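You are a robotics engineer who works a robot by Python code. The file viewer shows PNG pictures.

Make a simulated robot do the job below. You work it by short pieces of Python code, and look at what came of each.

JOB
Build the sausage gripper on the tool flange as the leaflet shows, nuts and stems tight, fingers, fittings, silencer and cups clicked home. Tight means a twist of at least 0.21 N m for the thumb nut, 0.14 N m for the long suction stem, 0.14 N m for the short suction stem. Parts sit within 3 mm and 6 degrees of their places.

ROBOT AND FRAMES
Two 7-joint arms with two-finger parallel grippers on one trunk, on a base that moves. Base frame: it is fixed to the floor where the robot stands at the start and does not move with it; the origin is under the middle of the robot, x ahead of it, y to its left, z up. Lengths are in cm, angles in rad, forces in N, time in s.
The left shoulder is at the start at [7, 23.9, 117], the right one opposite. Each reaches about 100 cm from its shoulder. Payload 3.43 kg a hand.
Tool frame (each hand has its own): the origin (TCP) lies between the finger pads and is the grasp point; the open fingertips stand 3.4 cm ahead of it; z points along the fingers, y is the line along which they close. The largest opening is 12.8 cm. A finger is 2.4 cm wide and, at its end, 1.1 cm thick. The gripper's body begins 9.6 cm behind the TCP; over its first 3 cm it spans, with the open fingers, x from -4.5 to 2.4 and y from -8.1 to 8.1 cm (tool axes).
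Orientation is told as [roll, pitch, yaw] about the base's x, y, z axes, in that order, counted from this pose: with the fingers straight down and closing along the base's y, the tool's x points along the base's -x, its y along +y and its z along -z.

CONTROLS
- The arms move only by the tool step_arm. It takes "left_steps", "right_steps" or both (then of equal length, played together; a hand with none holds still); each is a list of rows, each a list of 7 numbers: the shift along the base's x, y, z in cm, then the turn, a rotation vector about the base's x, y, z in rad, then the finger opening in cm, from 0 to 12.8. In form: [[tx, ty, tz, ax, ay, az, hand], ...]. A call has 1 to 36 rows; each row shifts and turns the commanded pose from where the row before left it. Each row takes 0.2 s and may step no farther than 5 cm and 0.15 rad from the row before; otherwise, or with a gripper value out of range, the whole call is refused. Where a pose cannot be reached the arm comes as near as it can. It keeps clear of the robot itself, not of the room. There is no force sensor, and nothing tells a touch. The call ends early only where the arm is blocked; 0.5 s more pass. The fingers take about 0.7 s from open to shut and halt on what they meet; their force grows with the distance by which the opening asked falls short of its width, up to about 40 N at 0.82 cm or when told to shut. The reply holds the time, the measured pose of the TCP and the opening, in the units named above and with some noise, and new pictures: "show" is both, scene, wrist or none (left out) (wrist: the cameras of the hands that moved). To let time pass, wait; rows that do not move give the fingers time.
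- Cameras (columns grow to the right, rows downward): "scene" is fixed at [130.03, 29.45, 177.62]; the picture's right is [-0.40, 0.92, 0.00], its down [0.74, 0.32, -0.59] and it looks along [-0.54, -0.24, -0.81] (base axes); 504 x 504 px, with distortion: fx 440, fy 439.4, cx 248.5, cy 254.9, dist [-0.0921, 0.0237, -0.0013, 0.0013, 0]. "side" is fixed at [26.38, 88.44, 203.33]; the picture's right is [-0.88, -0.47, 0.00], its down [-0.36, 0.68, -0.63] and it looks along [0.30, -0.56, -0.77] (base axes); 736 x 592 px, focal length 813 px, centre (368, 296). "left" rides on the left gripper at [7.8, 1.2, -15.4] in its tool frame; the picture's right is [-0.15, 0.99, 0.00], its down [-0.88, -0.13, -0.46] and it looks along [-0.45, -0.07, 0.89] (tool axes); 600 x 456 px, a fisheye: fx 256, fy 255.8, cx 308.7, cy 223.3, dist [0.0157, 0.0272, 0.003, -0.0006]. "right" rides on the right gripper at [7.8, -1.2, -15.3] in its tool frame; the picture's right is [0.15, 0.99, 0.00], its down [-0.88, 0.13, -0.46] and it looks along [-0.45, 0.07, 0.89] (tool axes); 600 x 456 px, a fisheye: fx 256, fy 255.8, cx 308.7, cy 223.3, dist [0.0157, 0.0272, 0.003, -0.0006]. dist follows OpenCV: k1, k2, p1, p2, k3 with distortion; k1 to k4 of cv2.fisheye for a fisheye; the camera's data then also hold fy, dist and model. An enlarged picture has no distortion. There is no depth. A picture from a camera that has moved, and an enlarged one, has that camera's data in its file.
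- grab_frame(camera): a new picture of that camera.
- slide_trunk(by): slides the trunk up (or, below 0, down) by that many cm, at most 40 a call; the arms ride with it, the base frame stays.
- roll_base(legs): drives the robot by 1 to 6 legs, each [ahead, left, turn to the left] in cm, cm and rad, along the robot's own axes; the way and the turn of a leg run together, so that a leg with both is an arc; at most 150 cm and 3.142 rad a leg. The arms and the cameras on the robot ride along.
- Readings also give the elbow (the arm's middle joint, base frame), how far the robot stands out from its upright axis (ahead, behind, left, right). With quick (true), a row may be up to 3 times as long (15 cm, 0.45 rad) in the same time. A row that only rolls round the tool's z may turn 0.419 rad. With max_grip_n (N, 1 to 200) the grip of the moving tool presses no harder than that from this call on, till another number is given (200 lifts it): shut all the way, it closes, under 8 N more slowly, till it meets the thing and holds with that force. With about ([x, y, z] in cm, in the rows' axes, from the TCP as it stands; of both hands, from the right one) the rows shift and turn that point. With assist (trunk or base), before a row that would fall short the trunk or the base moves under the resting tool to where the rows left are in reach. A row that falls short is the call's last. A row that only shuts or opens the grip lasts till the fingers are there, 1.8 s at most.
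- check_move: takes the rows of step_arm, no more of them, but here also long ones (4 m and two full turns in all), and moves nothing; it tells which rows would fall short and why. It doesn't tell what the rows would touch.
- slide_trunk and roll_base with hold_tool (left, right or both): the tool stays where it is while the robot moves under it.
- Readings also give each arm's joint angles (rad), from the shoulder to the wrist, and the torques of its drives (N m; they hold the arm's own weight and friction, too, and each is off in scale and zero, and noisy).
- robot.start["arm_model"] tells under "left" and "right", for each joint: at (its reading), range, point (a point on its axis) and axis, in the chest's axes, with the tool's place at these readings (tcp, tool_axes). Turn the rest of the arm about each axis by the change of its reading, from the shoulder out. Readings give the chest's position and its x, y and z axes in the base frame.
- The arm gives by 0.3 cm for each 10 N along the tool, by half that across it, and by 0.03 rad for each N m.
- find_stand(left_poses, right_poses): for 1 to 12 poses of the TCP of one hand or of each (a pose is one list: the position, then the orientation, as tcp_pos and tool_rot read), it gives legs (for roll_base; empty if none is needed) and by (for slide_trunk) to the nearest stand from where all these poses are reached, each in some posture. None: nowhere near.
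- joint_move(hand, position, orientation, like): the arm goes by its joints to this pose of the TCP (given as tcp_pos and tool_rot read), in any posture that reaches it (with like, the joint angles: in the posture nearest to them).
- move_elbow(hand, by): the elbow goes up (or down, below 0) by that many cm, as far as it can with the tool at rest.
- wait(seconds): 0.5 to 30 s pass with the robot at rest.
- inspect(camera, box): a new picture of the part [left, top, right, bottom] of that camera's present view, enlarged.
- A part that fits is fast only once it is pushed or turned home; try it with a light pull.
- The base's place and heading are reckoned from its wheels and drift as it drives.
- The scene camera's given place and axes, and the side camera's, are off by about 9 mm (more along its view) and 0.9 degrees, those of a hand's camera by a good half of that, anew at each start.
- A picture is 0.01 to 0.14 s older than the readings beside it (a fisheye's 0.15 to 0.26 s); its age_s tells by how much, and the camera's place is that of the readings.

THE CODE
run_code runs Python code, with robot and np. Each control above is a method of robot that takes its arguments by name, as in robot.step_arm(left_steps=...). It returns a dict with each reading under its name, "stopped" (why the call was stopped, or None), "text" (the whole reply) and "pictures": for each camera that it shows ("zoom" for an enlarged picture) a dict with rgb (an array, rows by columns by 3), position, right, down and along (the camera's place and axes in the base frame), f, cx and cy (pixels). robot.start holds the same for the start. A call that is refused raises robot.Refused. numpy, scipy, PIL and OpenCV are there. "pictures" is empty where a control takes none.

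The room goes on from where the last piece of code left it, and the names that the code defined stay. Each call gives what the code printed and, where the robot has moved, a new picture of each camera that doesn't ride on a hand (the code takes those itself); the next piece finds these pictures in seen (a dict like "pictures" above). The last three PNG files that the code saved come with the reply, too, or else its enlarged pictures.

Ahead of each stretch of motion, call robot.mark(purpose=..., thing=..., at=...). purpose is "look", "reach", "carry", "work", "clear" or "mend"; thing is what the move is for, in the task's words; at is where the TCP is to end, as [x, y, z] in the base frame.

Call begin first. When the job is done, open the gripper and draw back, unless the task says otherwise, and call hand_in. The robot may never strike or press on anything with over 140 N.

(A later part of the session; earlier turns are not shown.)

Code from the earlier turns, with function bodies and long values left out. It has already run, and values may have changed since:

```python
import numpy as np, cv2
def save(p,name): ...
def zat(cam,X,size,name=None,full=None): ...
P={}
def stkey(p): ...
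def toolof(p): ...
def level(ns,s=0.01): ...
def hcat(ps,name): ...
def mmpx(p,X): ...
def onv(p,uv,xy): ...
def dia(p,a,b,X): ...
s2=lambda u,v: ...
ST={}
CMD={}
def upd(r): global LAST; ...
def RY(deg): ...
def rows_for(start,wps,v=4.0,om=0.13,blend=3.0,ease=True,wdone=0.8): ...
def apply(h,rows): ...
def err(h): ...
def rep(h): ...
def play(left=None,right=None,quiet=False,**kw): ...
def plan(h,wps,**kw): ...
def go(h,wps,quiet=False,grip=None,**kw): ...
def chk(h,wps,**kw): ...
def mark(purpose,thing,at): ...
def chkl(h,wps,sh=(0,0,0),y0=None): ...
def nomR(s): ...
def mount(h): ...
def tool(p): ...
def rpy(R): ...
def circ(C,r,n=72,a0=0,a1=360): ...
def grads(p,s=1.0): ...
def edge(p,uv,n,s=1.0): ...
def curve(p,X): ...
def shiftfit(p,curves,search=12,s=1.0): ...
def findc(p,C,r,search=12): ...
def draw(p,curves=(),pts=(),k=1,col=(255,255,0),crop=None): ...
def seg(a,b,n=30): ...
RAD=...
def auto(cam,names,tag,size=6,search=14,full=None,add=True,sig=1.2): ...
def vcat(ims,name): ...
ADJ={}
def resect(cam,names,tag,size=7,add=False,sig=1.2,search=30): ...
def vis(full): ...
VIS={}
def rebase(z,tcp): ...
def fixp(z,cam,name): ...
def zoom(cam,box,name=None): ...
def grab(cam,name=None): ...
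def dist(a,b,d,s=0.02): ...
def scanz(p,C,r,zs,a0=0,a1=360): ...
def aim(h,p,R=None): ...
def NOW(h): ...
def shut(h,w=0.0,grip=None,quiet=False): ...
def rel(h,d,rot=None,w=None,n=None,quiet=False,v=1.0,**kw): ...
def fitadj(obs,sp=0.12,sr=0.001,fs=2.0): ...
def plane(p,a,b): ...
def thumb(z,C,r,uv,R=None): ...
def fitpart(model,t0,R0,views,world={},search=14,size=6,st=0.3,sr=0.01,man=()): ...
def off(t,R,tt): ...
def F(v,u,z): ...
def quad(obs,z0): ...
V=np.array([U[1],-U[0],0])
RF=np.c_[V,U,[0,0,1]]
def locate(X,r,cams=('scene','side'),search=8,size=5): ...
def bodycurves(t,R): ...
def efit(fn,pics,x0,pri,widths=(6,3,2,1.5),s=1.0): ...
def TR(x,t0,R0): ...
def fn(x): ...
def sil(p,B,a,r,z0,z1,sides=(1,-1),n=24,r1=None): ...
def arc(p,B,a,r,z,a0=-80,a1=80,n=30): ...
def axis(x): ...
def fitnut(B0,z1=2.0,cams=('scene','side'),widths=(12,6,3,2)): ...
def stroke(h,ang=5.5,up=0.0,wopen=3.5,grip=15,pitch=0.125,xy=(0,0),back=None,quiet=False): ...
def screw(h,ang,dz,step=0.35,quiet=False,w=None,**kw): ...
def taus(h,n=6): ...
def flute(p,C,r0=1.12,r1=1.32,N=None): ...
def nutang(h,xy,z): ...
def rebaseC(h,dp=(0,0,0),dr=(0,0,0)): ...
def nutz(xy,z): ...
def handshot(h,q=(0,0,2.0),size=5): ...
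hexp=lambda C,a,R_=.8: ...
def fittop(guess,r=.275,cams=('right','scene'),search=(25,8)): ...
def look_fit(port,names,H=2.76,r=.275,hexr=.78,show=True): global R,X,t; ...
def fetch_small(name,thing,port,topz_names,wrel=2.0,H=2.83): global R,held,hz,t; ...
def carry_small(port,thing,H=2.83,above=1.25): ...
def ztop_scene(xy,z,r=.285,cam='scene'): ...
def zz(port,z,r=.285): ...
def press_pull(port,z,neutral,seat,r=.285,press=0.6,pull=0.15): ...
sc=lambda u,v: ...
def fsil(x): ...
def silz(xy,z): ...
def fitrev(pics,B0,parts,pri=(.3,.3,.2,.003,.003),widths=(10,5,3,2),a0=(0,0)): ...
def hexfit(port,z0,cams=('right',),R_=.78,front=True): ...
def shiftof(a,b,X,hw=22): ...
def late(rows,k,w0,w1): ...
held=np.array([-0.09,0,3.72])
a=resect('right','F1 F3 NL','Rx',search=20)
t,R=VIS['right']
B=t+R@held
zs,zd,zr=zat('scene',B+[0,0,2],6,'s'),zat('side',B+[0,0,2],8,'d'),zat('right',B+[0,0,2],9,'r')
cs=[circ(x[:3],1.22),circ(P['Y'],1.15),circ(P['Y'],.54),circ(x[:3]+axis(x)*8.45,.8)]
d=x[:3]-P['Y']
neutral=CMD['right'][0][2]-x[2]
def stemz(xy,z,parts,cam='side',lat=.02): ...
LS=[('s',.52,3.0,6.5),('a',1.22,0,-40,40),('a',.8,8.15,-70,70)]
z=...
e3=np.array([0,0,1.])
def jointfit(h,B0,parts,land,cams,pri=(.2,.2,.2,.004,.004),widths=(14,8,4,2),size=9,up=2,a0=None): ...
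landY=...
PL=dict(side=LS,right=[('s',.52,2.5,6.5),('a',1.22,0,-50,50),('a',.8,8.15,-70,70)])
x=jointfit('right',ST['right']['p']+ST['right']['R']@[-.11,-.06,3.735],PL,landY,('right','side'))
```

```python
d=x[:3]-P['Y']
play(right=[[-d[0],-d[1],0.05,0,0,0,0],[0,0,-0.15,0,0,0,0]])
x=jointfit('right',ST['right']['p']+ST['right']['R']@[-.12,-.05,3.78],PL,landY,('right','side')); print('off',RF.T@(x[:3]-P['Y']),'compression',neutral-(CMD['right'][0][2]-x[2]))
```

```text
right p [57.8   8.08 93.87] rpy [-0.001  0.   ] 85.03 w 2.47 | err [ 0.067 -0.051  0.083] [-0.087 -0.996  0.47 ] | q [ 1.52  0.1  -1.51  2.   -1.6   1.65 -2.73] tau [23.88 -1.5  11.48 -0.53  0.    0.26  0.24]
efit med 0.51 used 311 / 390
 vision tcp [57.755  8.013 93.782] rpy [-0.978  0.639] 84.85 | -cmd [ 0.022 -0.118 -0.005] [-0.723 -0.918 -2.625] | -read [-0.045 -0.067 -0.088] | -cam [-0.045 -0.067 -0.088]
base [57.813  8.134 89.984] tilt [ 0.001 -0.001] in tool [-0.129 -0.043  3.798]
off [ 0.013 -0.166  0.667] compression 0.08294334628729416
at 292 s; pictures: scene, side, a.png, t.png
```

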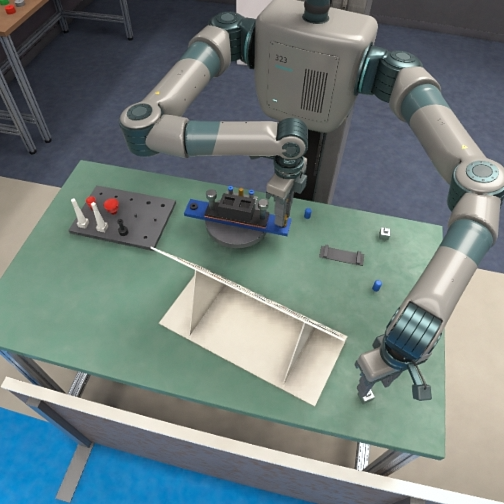

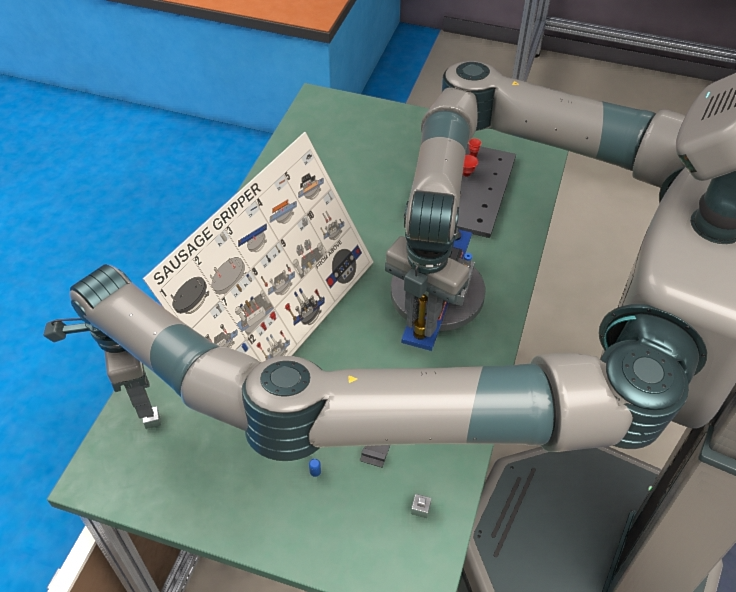

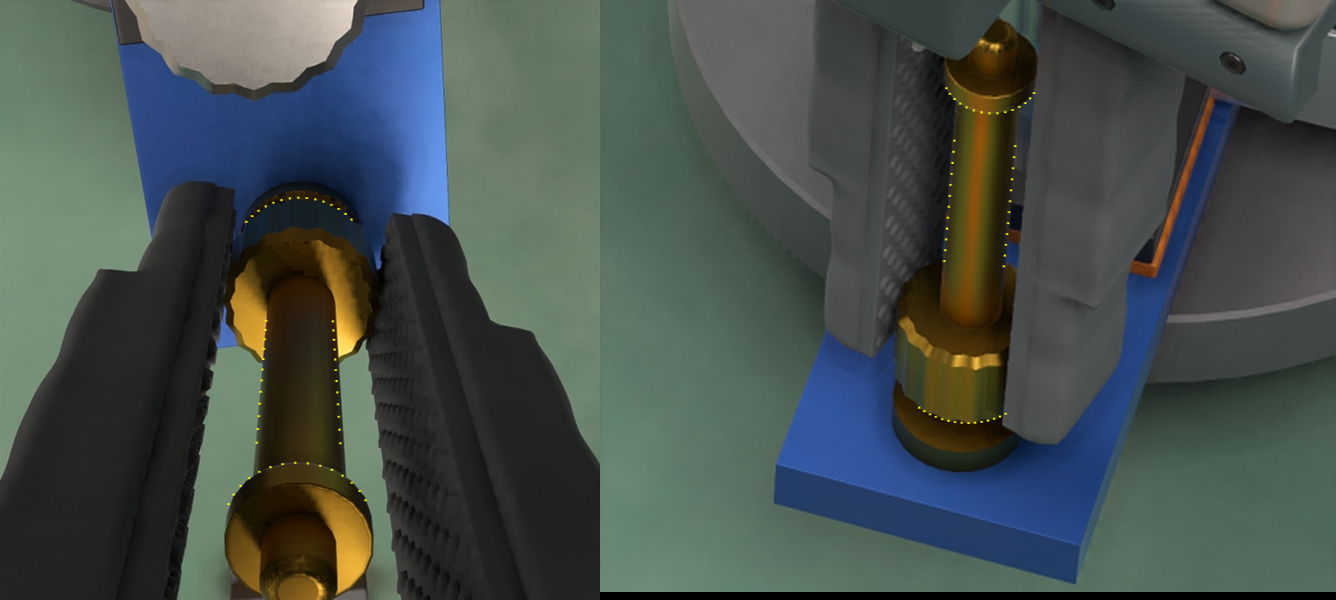

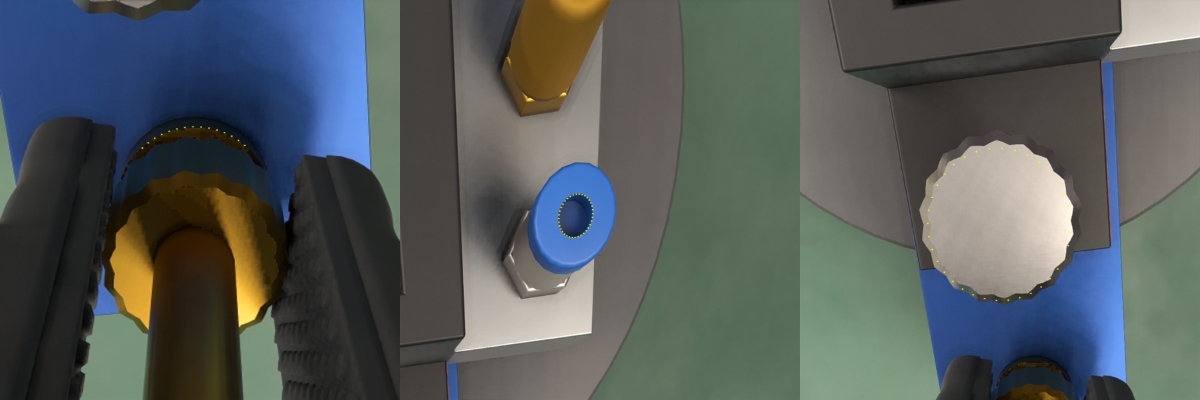

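```python
ub=(P['Y']-P['K']);ub[2]=0;ub/=np.linalg.norm(ub);vb=np.array([ub[1],-ub[0],0])
def landB(n):
    C=P[n]; sg=1 if n=='Y' else -1
    return lambda p:[arc(p,C,e3,1.15,-.6,-40,40,40),arc(p,C,e3,1.15,0,-30,30,30)]+[seg(C-.6*e3+k*2.75*vb-sg*ub*1.5,C-.6*e3+k*2.75*vb-sg*ub*3.6,20) for k in(1,-1)]
landY=[(P['Y']-ub*1.5,8,landB('Y')),(P['F3'],5,lambda p:[circ(P['F3'],.285)])]
x=jointfit('right',ST['right']['p']+ST['right']['R']@[-.12,-.05,3.78],PL,landY,('right','side')); print('off',RF.T@(x[:3]-P['Y']),'compression',neutral-(CMD['right'][0][2]-x[2]))
```

```text
efit med 0.53 used 356 / 398
 vision tcp [57.753  8.012 93.779] rpy [-0.913  0.236] 84.87 | -cmd [ 0.02  -0.119 -0.007] [-0.316 -0.889 -2.312] | -read [-0.047 -0.068 -0.091] | -cam [-0.047 -0.068 -0.091]
base [57.818  8.131 89.978] tilt [ 0.    -0.001] in tool [-0.125 -0.05   3.801]
off [ 0.018 -0.171  0.661] compression 0.0772558883770813
at 292 s; pictures: a.png, t.png
```

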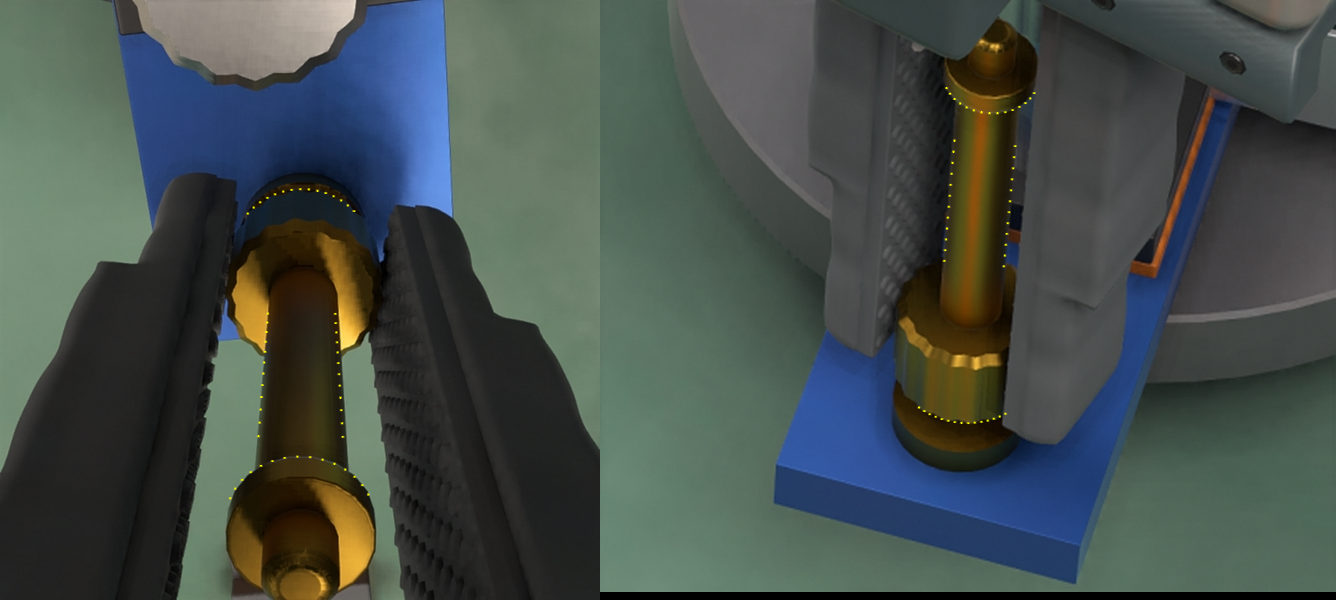

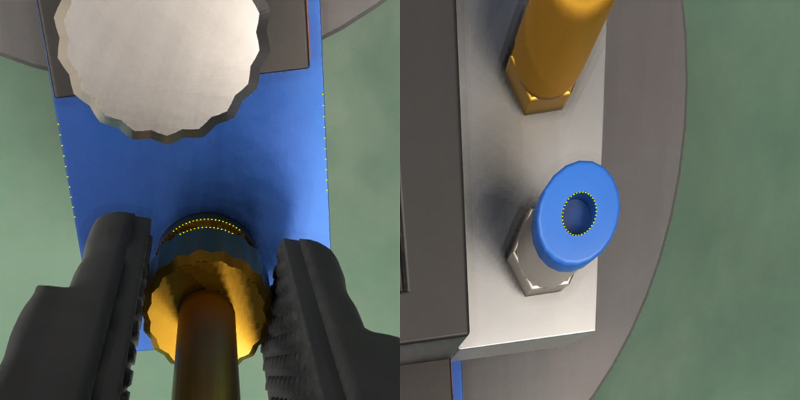

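```python
ADJ.pop('right',None)
zr=zat('right',P['Y']+[0,0,0.5],3.5,'r'); zs=zat('scene',P['Y']+[0,0,1],3,'s')
cs=[circ(P['Y'],1.15),circ(P['Y']-.6*e3,1.15),circ(P['Y']+.8*e3,1.25),circ(P['Y']+2.3*e3,1.25)]
hcat([zr,draw(zs,cs,k=3)[400:1050,450:1050]],'a.png')
```

```text
at 292 s; pictures: a.png
```

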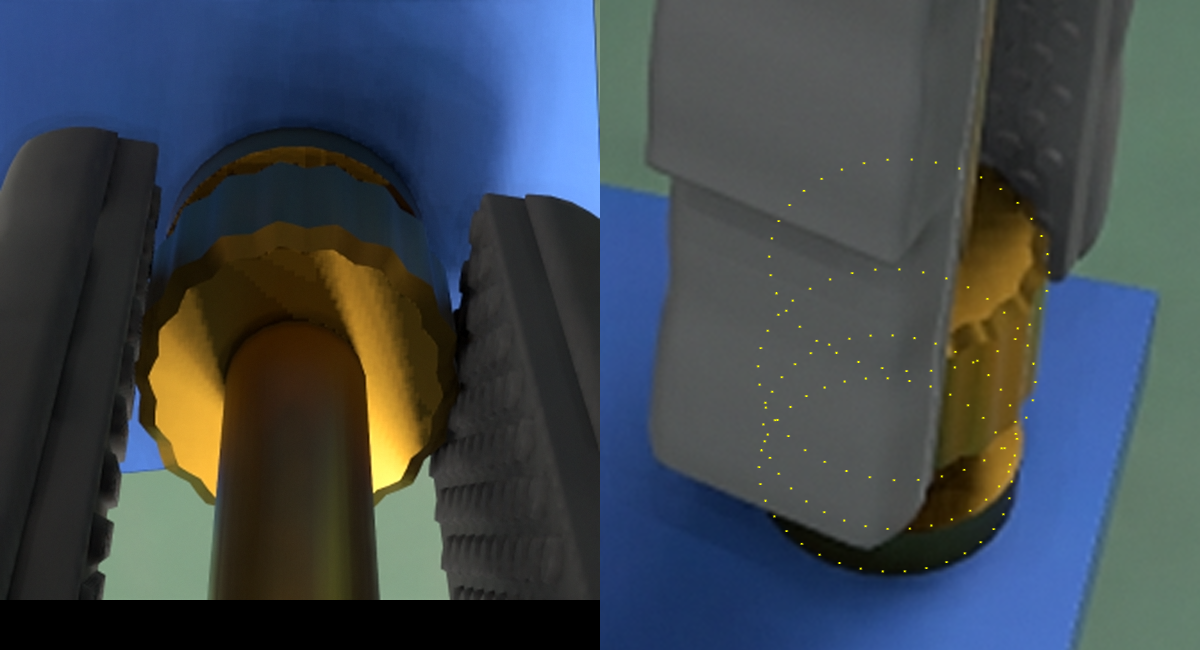

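```python
z=stemz(P['Y'],90.15,LS); neutral=CMD['right'][0][2]-z
rel('right',[0,0.03,-0.35],n=2); z=stemz(P['Y'],z-0.25,LS)
```

```text
efit med 0.51 used 104 / 108
   shoulder above 0.902 lat [-0.002 -0.001] compression 0.318
right p [57.79  8.09 93.5 ] rpy [-0.003  0.   ] 84.91 w 2.52 | err [ 0.057 -0.071  0.063] [-0.264 -2.988 -1.53 ] | q [ 1.51  0.1  -1.51  2.   -1.61  1.65 -2.72] tau [22.07 -2.2  11.17  0.09  0.88  0.05  0.11]
efit med 0.54 used 99 / 108
   shoulder above 0.454 lat [0.001 0.   ] compression -0.098
at 293 s; pictures: scene, side, a.png
```

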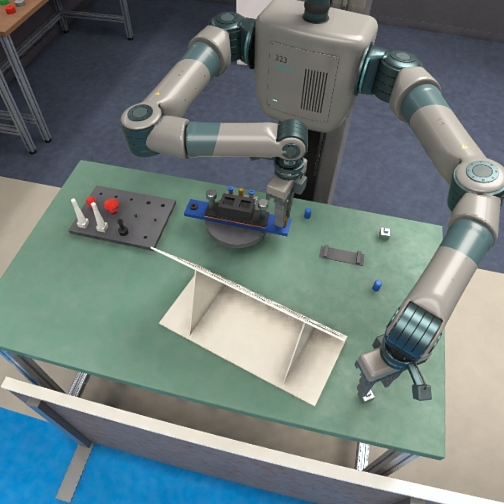

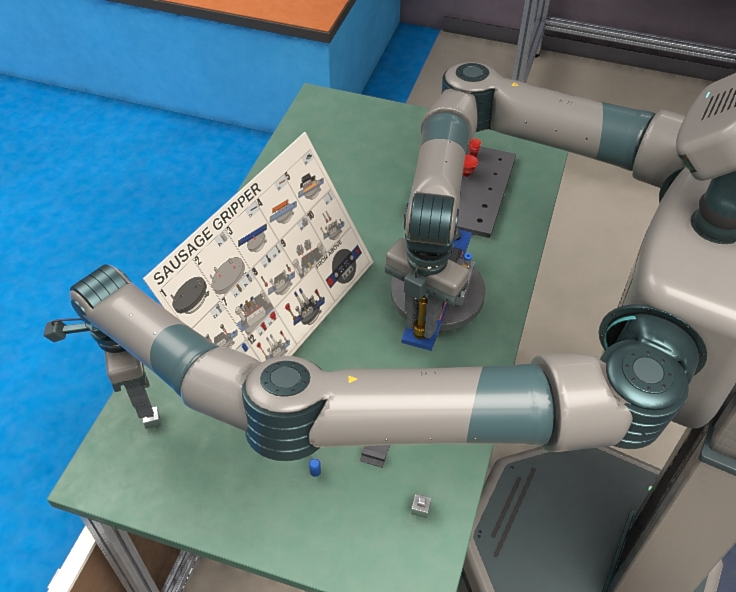

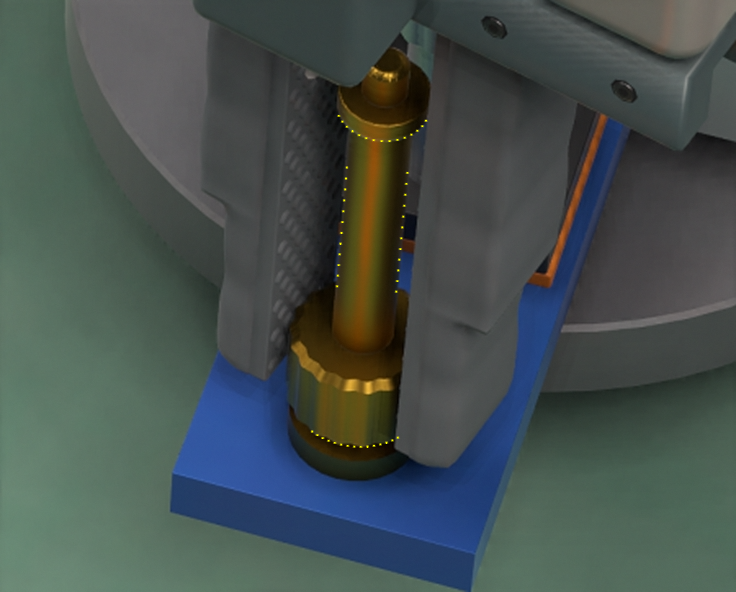

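```python
screw('right',5.5,0.2); z=stemz(P['Y'],z-0.13,LS)
```

```text
right p [57.84  8.09 93.5 ] rpy [-0.004  0.001] 129.66 w 2.49 | err [ 0.107 -0.071  0.263] [ 1.79  -3.714 -3.713] | q [ 1.47  0.09 -1.48  2.   -1.64  1.69  2.78] tau [21.66 -3.4   9.93  0.73  1.73  0.14  0.27]
efit med 0.53 used 103 / 108
   shoulder above 0.328 lat [-0.001 -0.001] compression -0.024
at 297 s; pictures: scene, side, a.png
```

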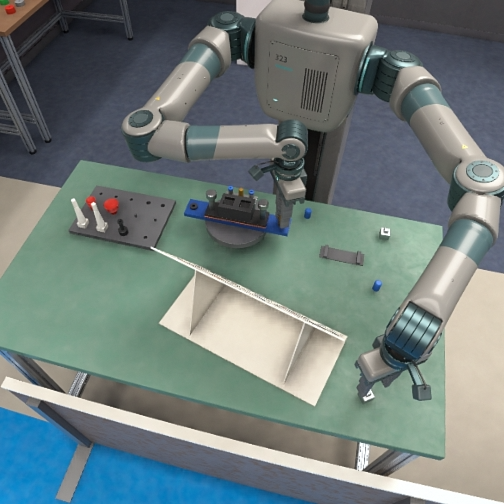

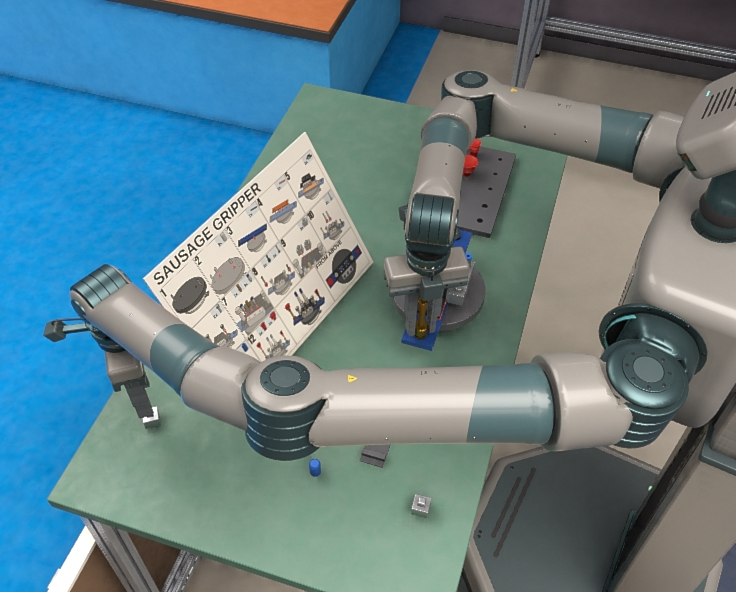

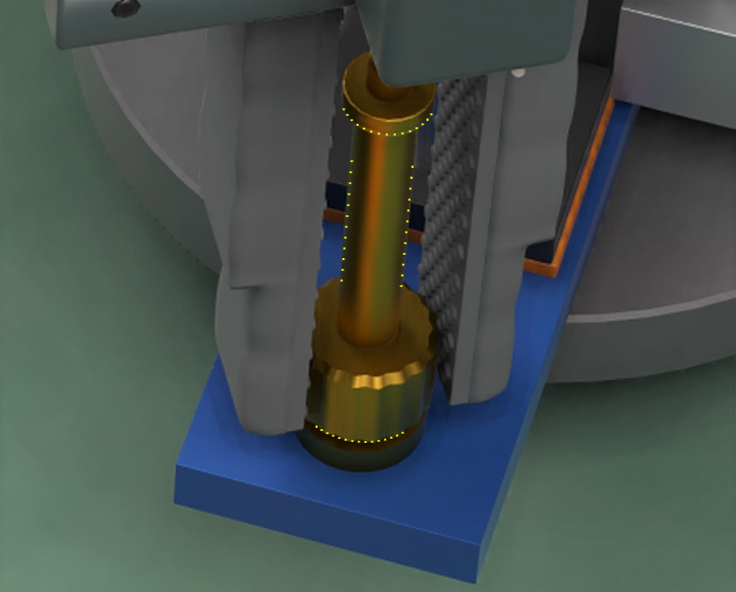

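```python
for i in range(2):
    r=stroke('right',5.5,up=0.15 if i==0 else 0,wopen=3.25,grip=20,pitch=0.15,xy=(0.03,0.09) if i==0 else (0,0))
    z=stemz(P['Y'],z-0.13,LS)
    if r['stopped'] or ST['right']['tau'][6]>0.45: break
else:
    stroke('right',2.8,back=5.5,wopen=3.25,grip=20,pitch=0.15); z=stemz(P['Y'],z-0.06,LS)
```

```text
right p [57.82  8.29 93.23] rpy [-0.002  0.002] 130.0 w 2.42 | err [ 0.057  0.039 -0.025] [-0.25  -2.817  2.287] | q [ 1.47  0.09 -1.47  2.   -1.63  1.7   2.77] tau [23.09 -1.51 10.71  0.4   1.4   0.62  0.28]
   before stroke: yaw err 0.5 tau7 0.13
efit med 0.59 used 105 / 108
   shoulder above 0.203 lat [ 0.    -0.001] compression -0.167
right p [57.76  8.24 93.05] rpy [-0.004  0.001] 130.0 w 2.49 | err [-0.003 -0.011 -0.074] [ 1.801 -3.709  2.287] | q [ 1.47  0.09 -1.47  2.   -1.64  1.7   2.77] tau [23.02 -2.74 11.32  0.04  0.76  0.15  0.16]
   before stroke: yaw err 0.5 tau7 0.28
efit med 0.57 used 101 / 108
   shoulder above 0.083 lat [0.004 0.   ] compression -0.156
right p [57.78  8.32 93.06] rpy [0.    0.002] -75.11 w 2.44 | err [0.017 0.069 0.003] [1.934 0.508 5.47 ] | q [ 1.5   0.1  -1.51  2.   -1.62  1.65  0.06] tau [22.95 -0.84 10.75  0.73  0.98  0.6   0.14]
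   before stroke: yaw err 0.5 tau7 0.03
efit med 0.63 used 106 / 108
   shoulder above 0.004 lat [0.005 0.   ] compression -0.168
at 323 s; pictures: scene, side, a.png
```

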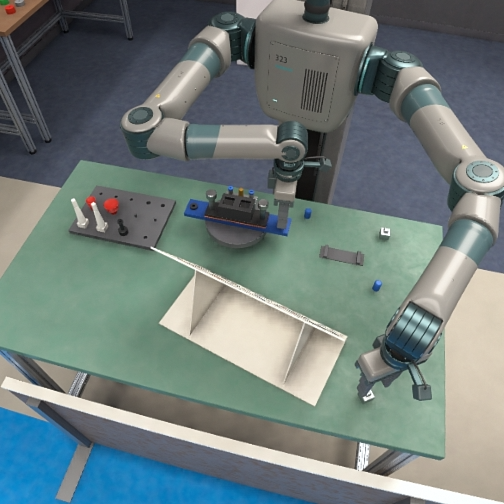

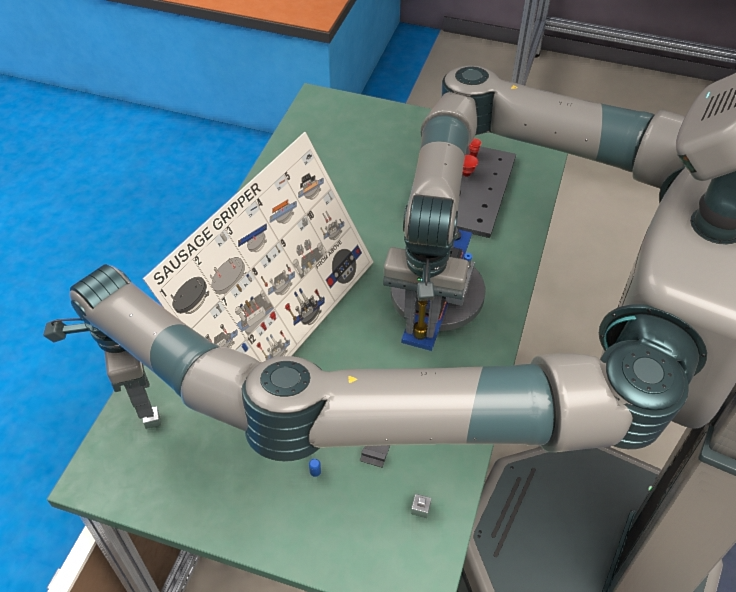

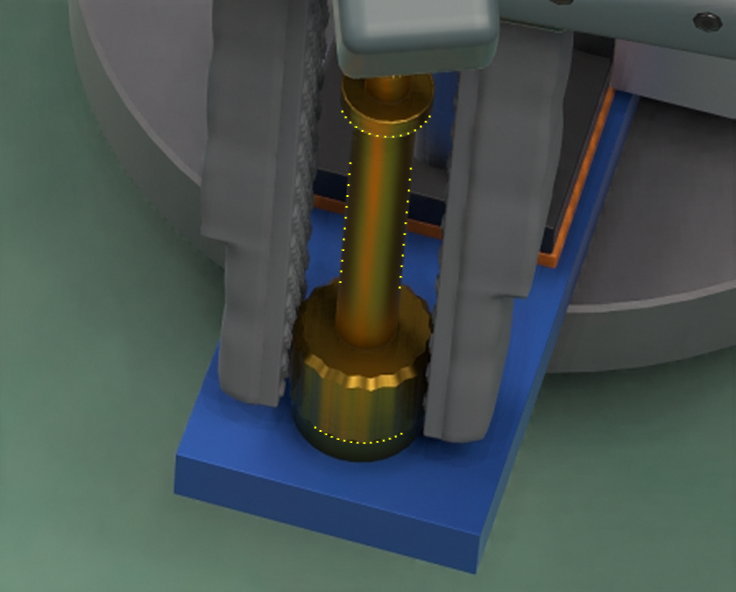

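```python
def snug(h,parts,thr=0.42,pitch=0.15):
    for a in parts:
        p0=handshot(h); screw(h,a,pitch*a/6.28*0.5,step=0.16); t7=ST[h]['tau'][6]
        if t7>thr:
            p1=handshot(h); upd(robot.wait(seconds=0.5)); print('tau7',t7,ST[h]['tau'][6],'yaw err',err(h)[1][2]*1000); hcat([p0,p1],'b.png'); return True
    return False
print(snug('right',[0.8,0.6,0.6,0.6]))
```

```text
right p [57.79  8.34 93.09] rpy [-0.002 -0.004] -120.61 w 2.49 | err [0.027 0.089 0.042] [-2.403  3.772 11.466] | q [ 1.51  0.09 -1.5   1.99 -1.6   1.65  0.86] tau [23.89 -1.65 11.63 -0.06  0.02  0.19  0.65]
tau7 0.65 0.59 yaw err 11.466116687831478
True
at 325 s; pictures: scene, side, b.png
```

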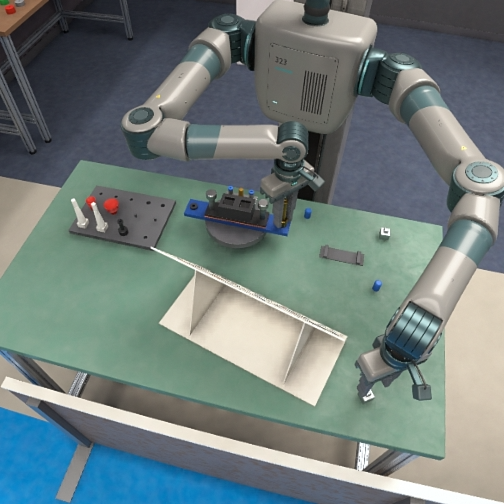

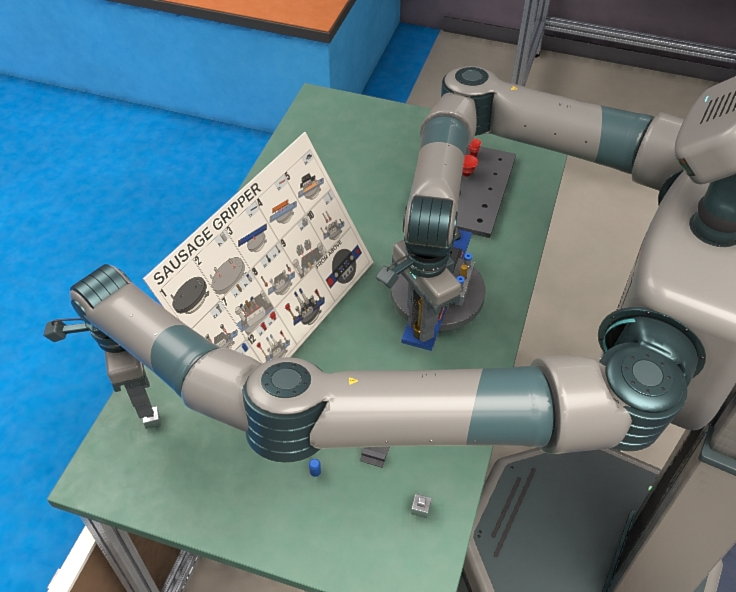

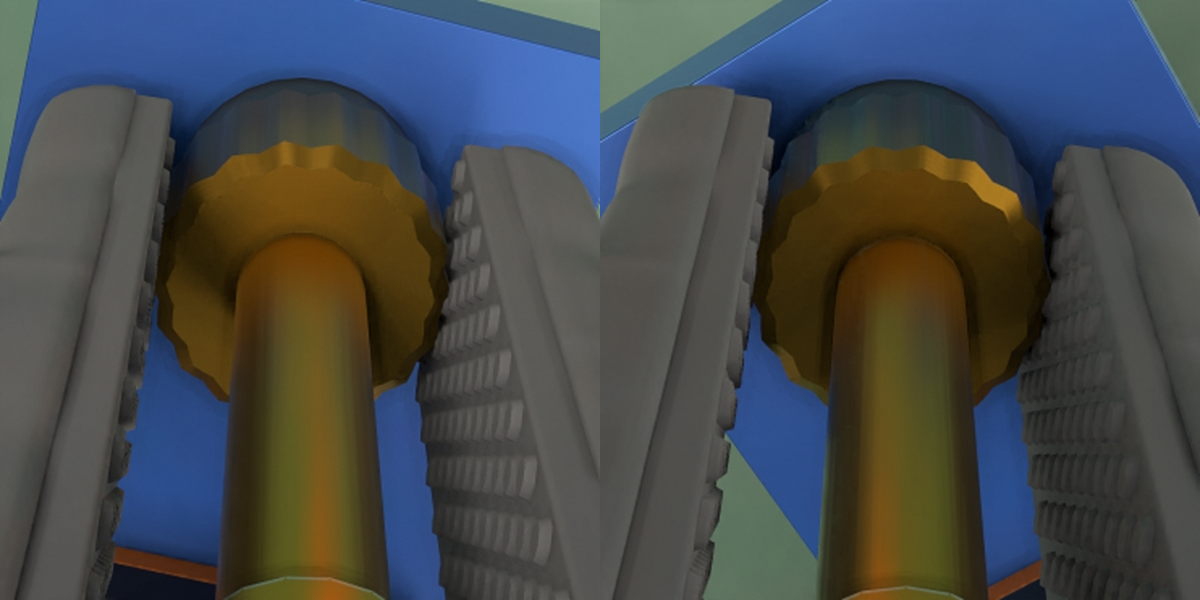

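```python
SS=[('s',.52,2.4,4.0),('a',1.22,0,-60,60),('a',.8,4.65,-70,70)]
B=np.r_[P['stS'][:2],83.39]
x=fitrev([zat('scene',B+[0,0,3],7),zat('side',B+[0,0,3],7)],B,SS,pri=(.2,.2,.05,.002,.002));print(x); BS=x[:3]
c=CMD['right'][0]; mark('clear','long suction stem',c+[0,0,10]); shut('right',3.25,quiet=True)
tg=np.r_[BS[:2],87.1]; mark('reach','short suction stem',tg)
rows=plan('right',[(np.r_[c[:2],104],None,3.25),(np.r_[tg[:2]+[-1,3],102],-45,4),(np.r_[tg[:2],96],-40,4),(tg,-40,4)],blend=1.5,om=0.128)
play(right=late(rows,7,3.25,4.0))
a=resect('right','T1 T2','Rx'); t,R=VIS['right']; print('base in tool',R.T@(BS-t))
save(draw(zat('right',BS+[0,0,2],8),[circ(BS,1.22),circ(BS+[0,0,4.95],.8)]),'b.png')
```

```text
efit med 0.2 used 205 / 216
[ 74.6   -32.5    83.395   0.      0.   ]
right p [ 74.46 -32.47  86.97] rpy [-0.001 -0.005] -40.05 w 3.99 | err [-0.14  0.03 -0.13] [-3.981 -3.186 -0.871] | q [ 1.39  0.93 -1.46  1.81 -1.69  1.56 -1.57] tau [22.11  0.18 11.26 -0.54  0.08  0.27  0.19]
Rx adj [-0.133 -0.043  0.057 -0.021 -0.116 -0.102] res {'T1': 1.3, 'T2': 0.9}
 vision tcp [ 74.38  -32.579  86.9  ] rpy [-0.147 -3.758] -39.98 | -cmd [-0.22  -0.079 -0.2  ] [-2.528 -2.784  0.41 ] | -read [-0.08  -0.109 -0.07 ] | -cam [-0.08  -0.109 -0.07 ]
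base in tool [-0.105  0.202  3.505]
at 331 s; pictures: scene, side, a.png, b.png
```

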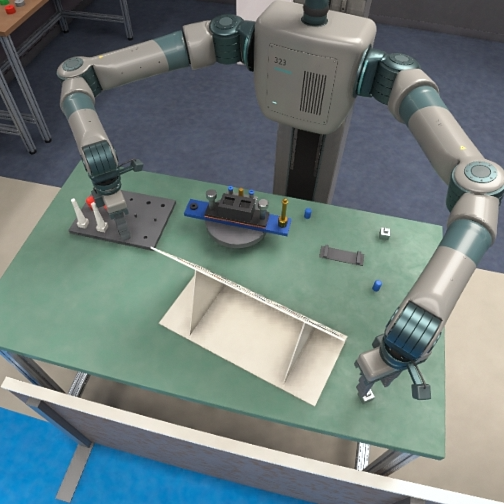

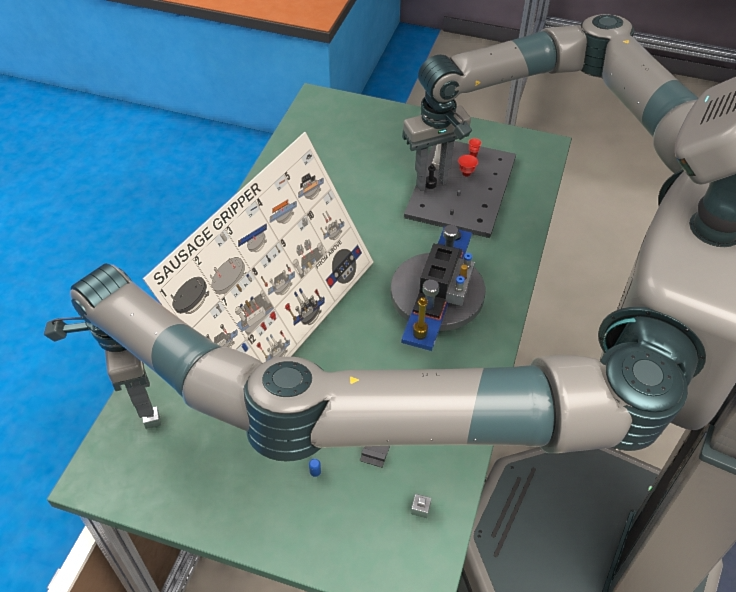

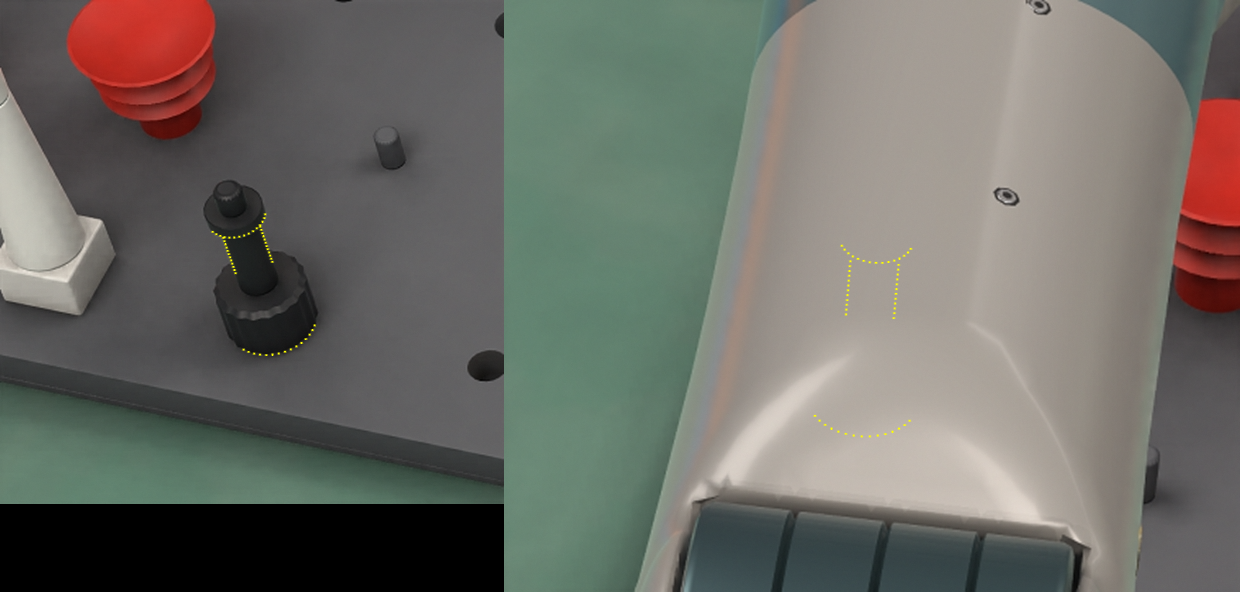

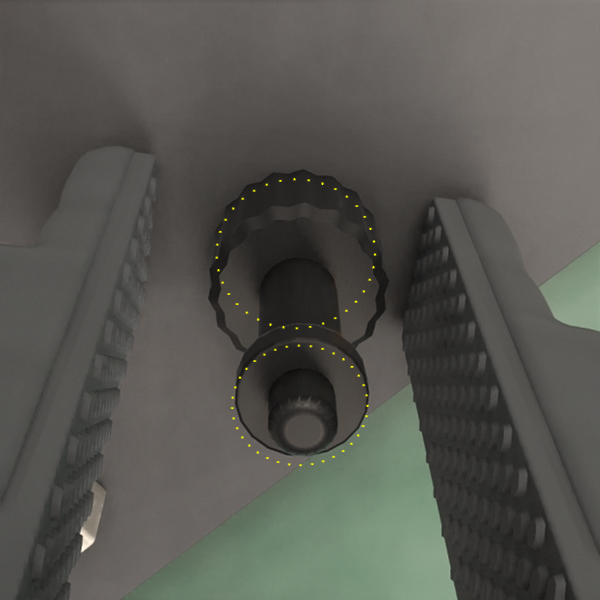

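```python
rel('right',0.15*R[:,1]+[0,0,0.15],w=3.3,quiet=True); shut('right',0,grip=25)
c=CMD['right'][0]; held=np.array([0,0,3.7]); Rg=RY(60); tg=P['K']+[0,0,1.5]-Rg@held
mark('carry','short suction stem',tg)
wp=[(c+[0,0,6],None,None),(np.r_[c[:2]+[-3,2],97.5],-20,None),(np.r_[tg[:2]+[0.8,-0.8],98.5],56,None),(tg+[0,0,2],60,None),(tg-[0,0.05,0.0],60,None)]
print(chk('right',wp)); go('right',wp,v=3.5,om=0.128,blend=2)
B=ST['right']['p']+ST['right']['R']@held
cs=[circ(B,1.22),circ(P['K'],1.19),circ(P['K']-.6*e3,1.19),circ(B+e3*4.95,.8)]
hcat([draw(zat(k,B+[0,0,1.5],7,k[:2]),cs) for k in('right','scene','side')],'b.png');save(grab('right'),'c.png')
```

```text
right p [ 74.5  -32.29  87.17] rpy [-0.001 -0.001] -40.05 w 2.36 | err [-0.196  0.095 -0.08 ] [-1.409 -0.123 -0.869] | q [ 1.39  0.92 -1.46  1.8  -1.69  1.56 -1.57] tau [22.53  0.74 12.01 -0.62  0.2   0.33  0.04]
every row is in reach
right p [ 61.92 -16.29  94.47] rpy [ 0.    -0.002] 60.05 w 2.36 | err [-0.079  0.113 -0.043] [ 1.732 -0.999  0.802] | q [ 1.48  0.72 -1.4   2.24 -1.56  1.7  -2.67] tau [21.52 -0.92 10.16  0.07  0.    0.26  0.25]
at 337 s; pictures: scene, side, b.png, c.png
```

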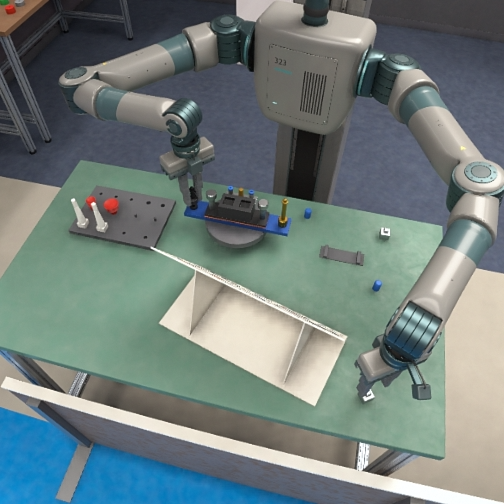

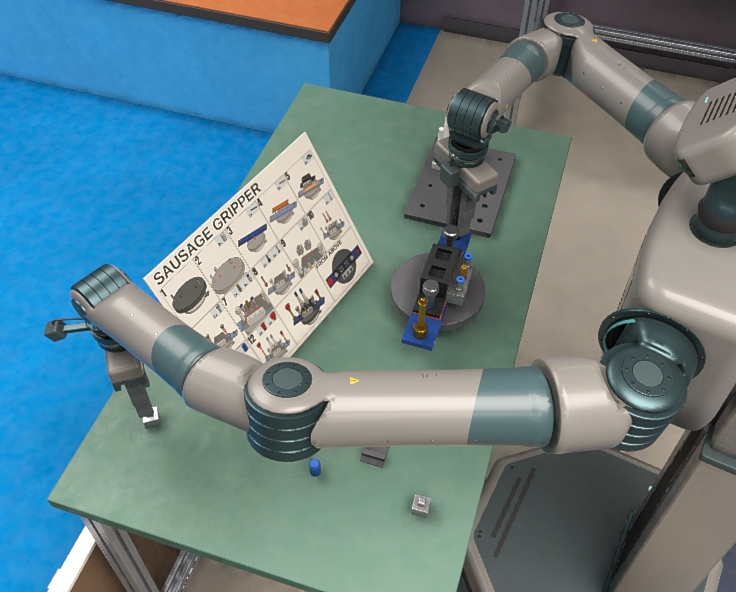

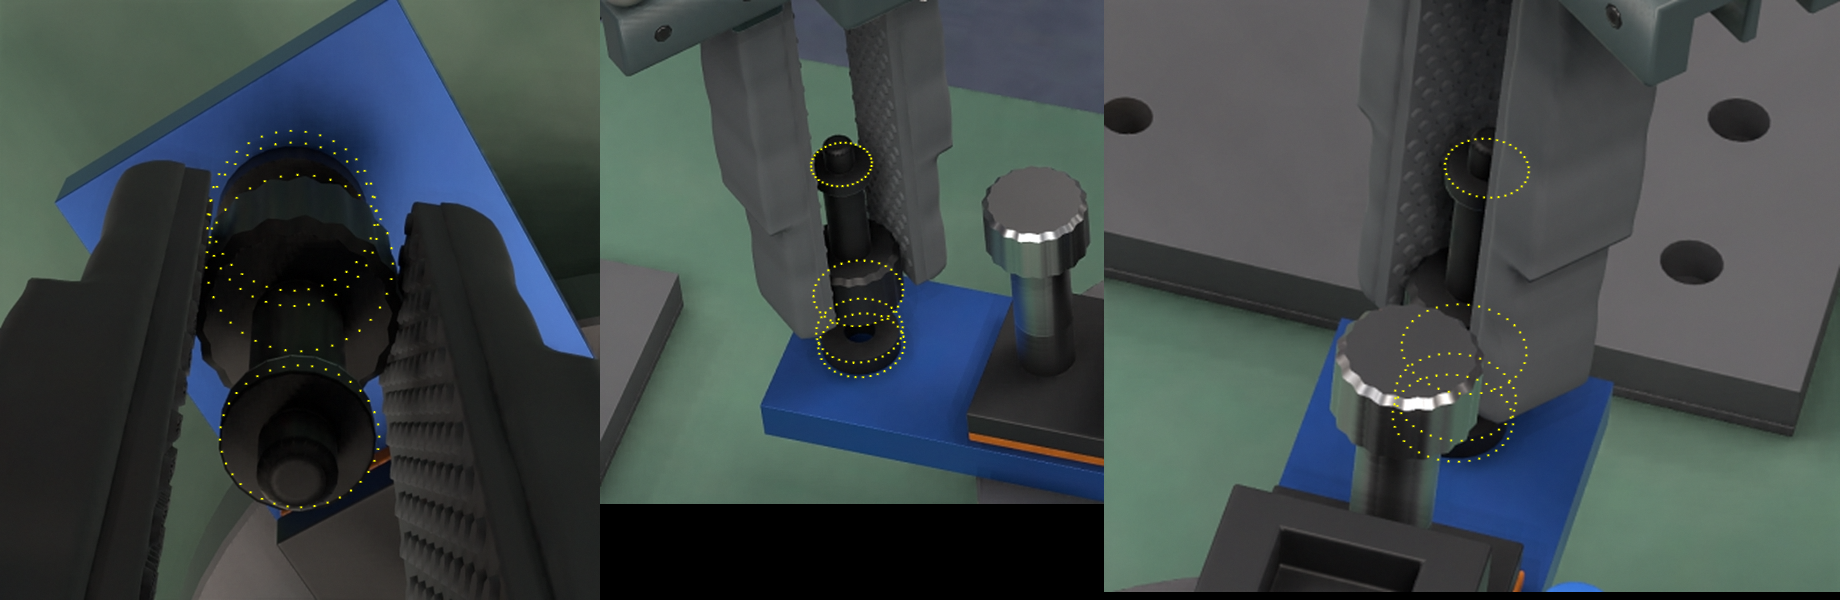

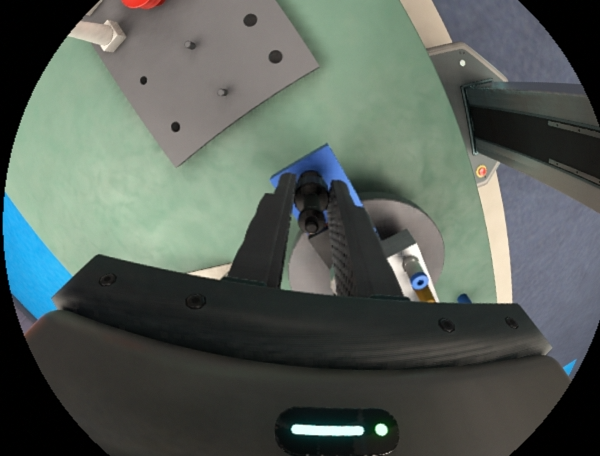

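```python
Kt=P['K']-.6*e3
landK=[(P['K'],9,lambda p:[seg(Kt-2*ub-2.5*vb,Kt-2*ub+2.5*vb,40),seg(Kt-1.8*ub-2.75*vb,Kt+1.5*ub-2.75*vb,30)]),(P['T1'],6,lambda p:[circ(P['T1'],.665)]),(P['F1'],5,lambda p:[circ(P['F1'],.285)])]
PS=dict(scene=[('s',.52,2.6,3.8),('a',1.22,0,-20,50),('a',.8,4.6,-60,60)],side=[('a',.8,4.6,-80,80)],right=[('a',1.22,0,-40,40),('a',.8,4.6,-70,70)])
x=jointfit('right',B,PS,landK,('right','scene','side'),widths=(16,8,4,2),size=7); print('off',RF.T@(x[:3]-P['K']))
```

```text
efit med 0.48 used 395 / 412
 vision tcp [ 61.89  -16.437  94.596] rpy [-0.805 -2.645] 59.86 | -cmd [-0.11  -0.034  0.084] [ 1.886 -2.022 -2.399] | -read [-0.03  -0.147  0.126] | -cam [-0.03  -0.147  0.126]
base [ 61.934 -16.334  90.731] tilt [0.001 0.002] in tool [-0.101  0.016  3.866]
off [-0.061  0.029  1.418]
at 337 s; pictures: a.png, t.png
```

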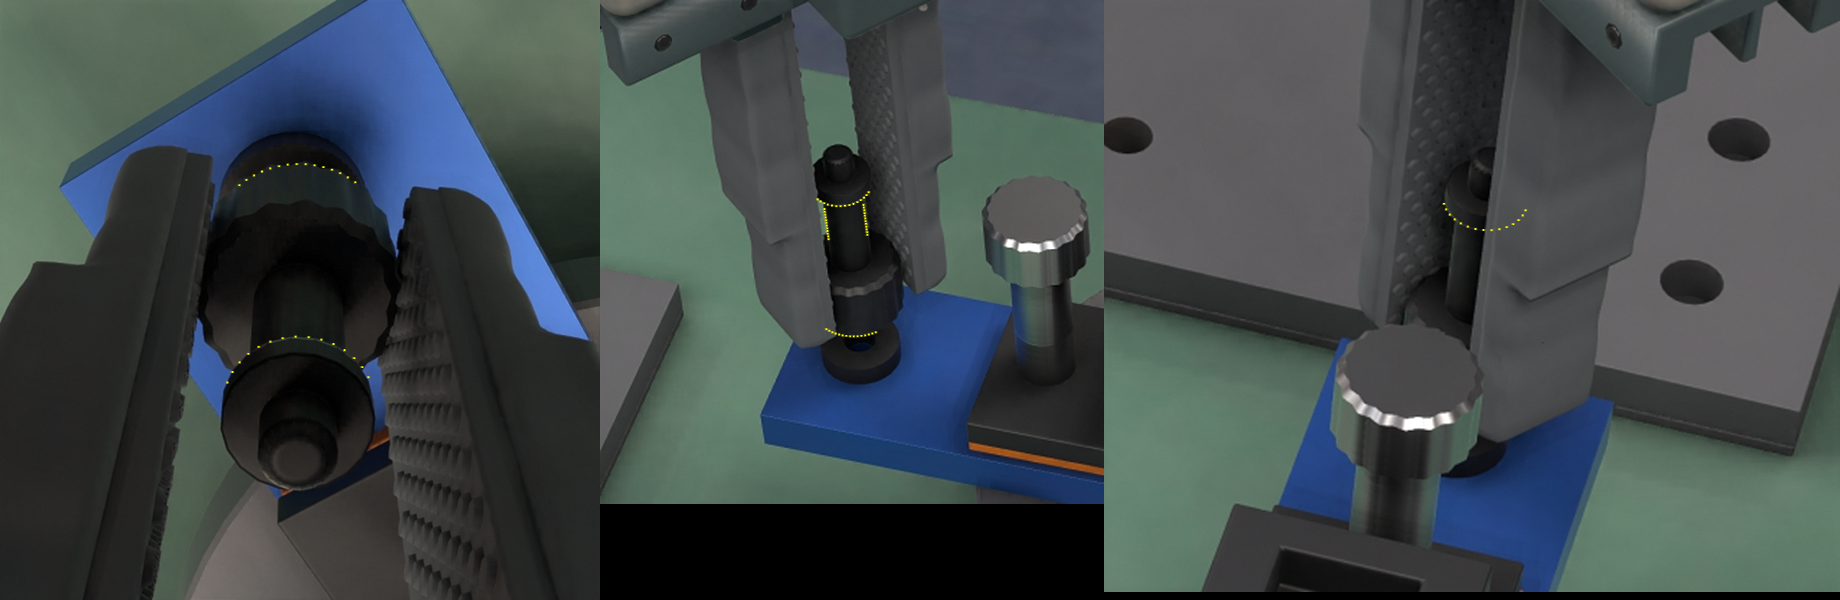

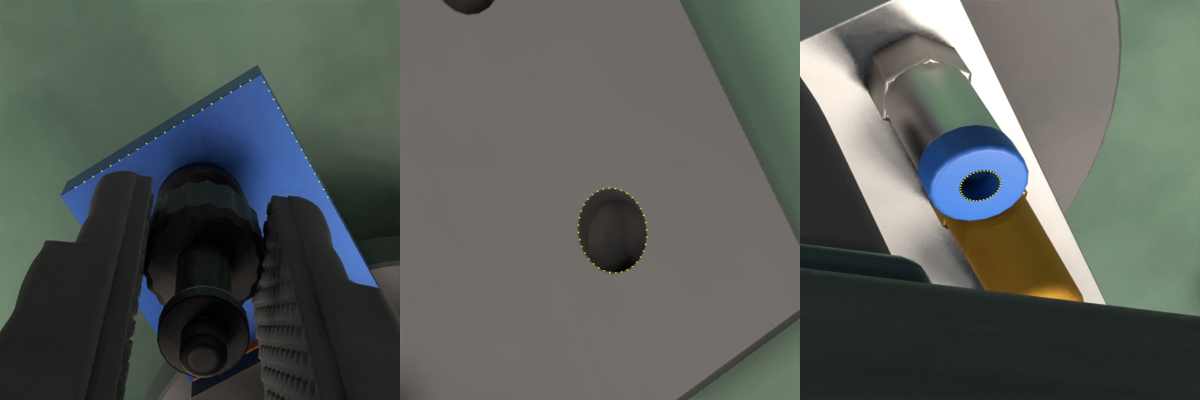

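```python
neutral=CMD['right'][0][2]-x[2]; mark('work','short suction stem',np.r_[P['K'][:2],93.2])
SSc=[('s',.52,2.6,3.8),('a',1.22,0,-20,40),('a',.8,4.6,-60,60)]
s=0.03*V
play(right=[[s[0],s[1],-0.25,0,0,0,0],[0,0,-0.3,0,0,0,0],[0,0,-0.3,0,0,0,0],[0,0,-0.22,0,0,0,0]]); z=stemz(P['K'],89.75,SSc,'scene')
```

```text
right p [ 61.96 -16.35  93.54] rpy [ 0.    -0.001] 60.05 w 2.36 | err [-0.069  0.048  0.097] [ 0.866 -0.5    0.802] | q [ 1.46  0.72 -1.41  2.24 -1.58  1.69 -2.68] tau [20.43 -1.47 10.31 -1.12 -0.25  0.06  0.09]
efit med 0.47 used 105 / 108
   shoulder above 0.421 lat [ 0.002 -0.007] compression 0.073
at 338 s; pictures: scene, side, a.png
```

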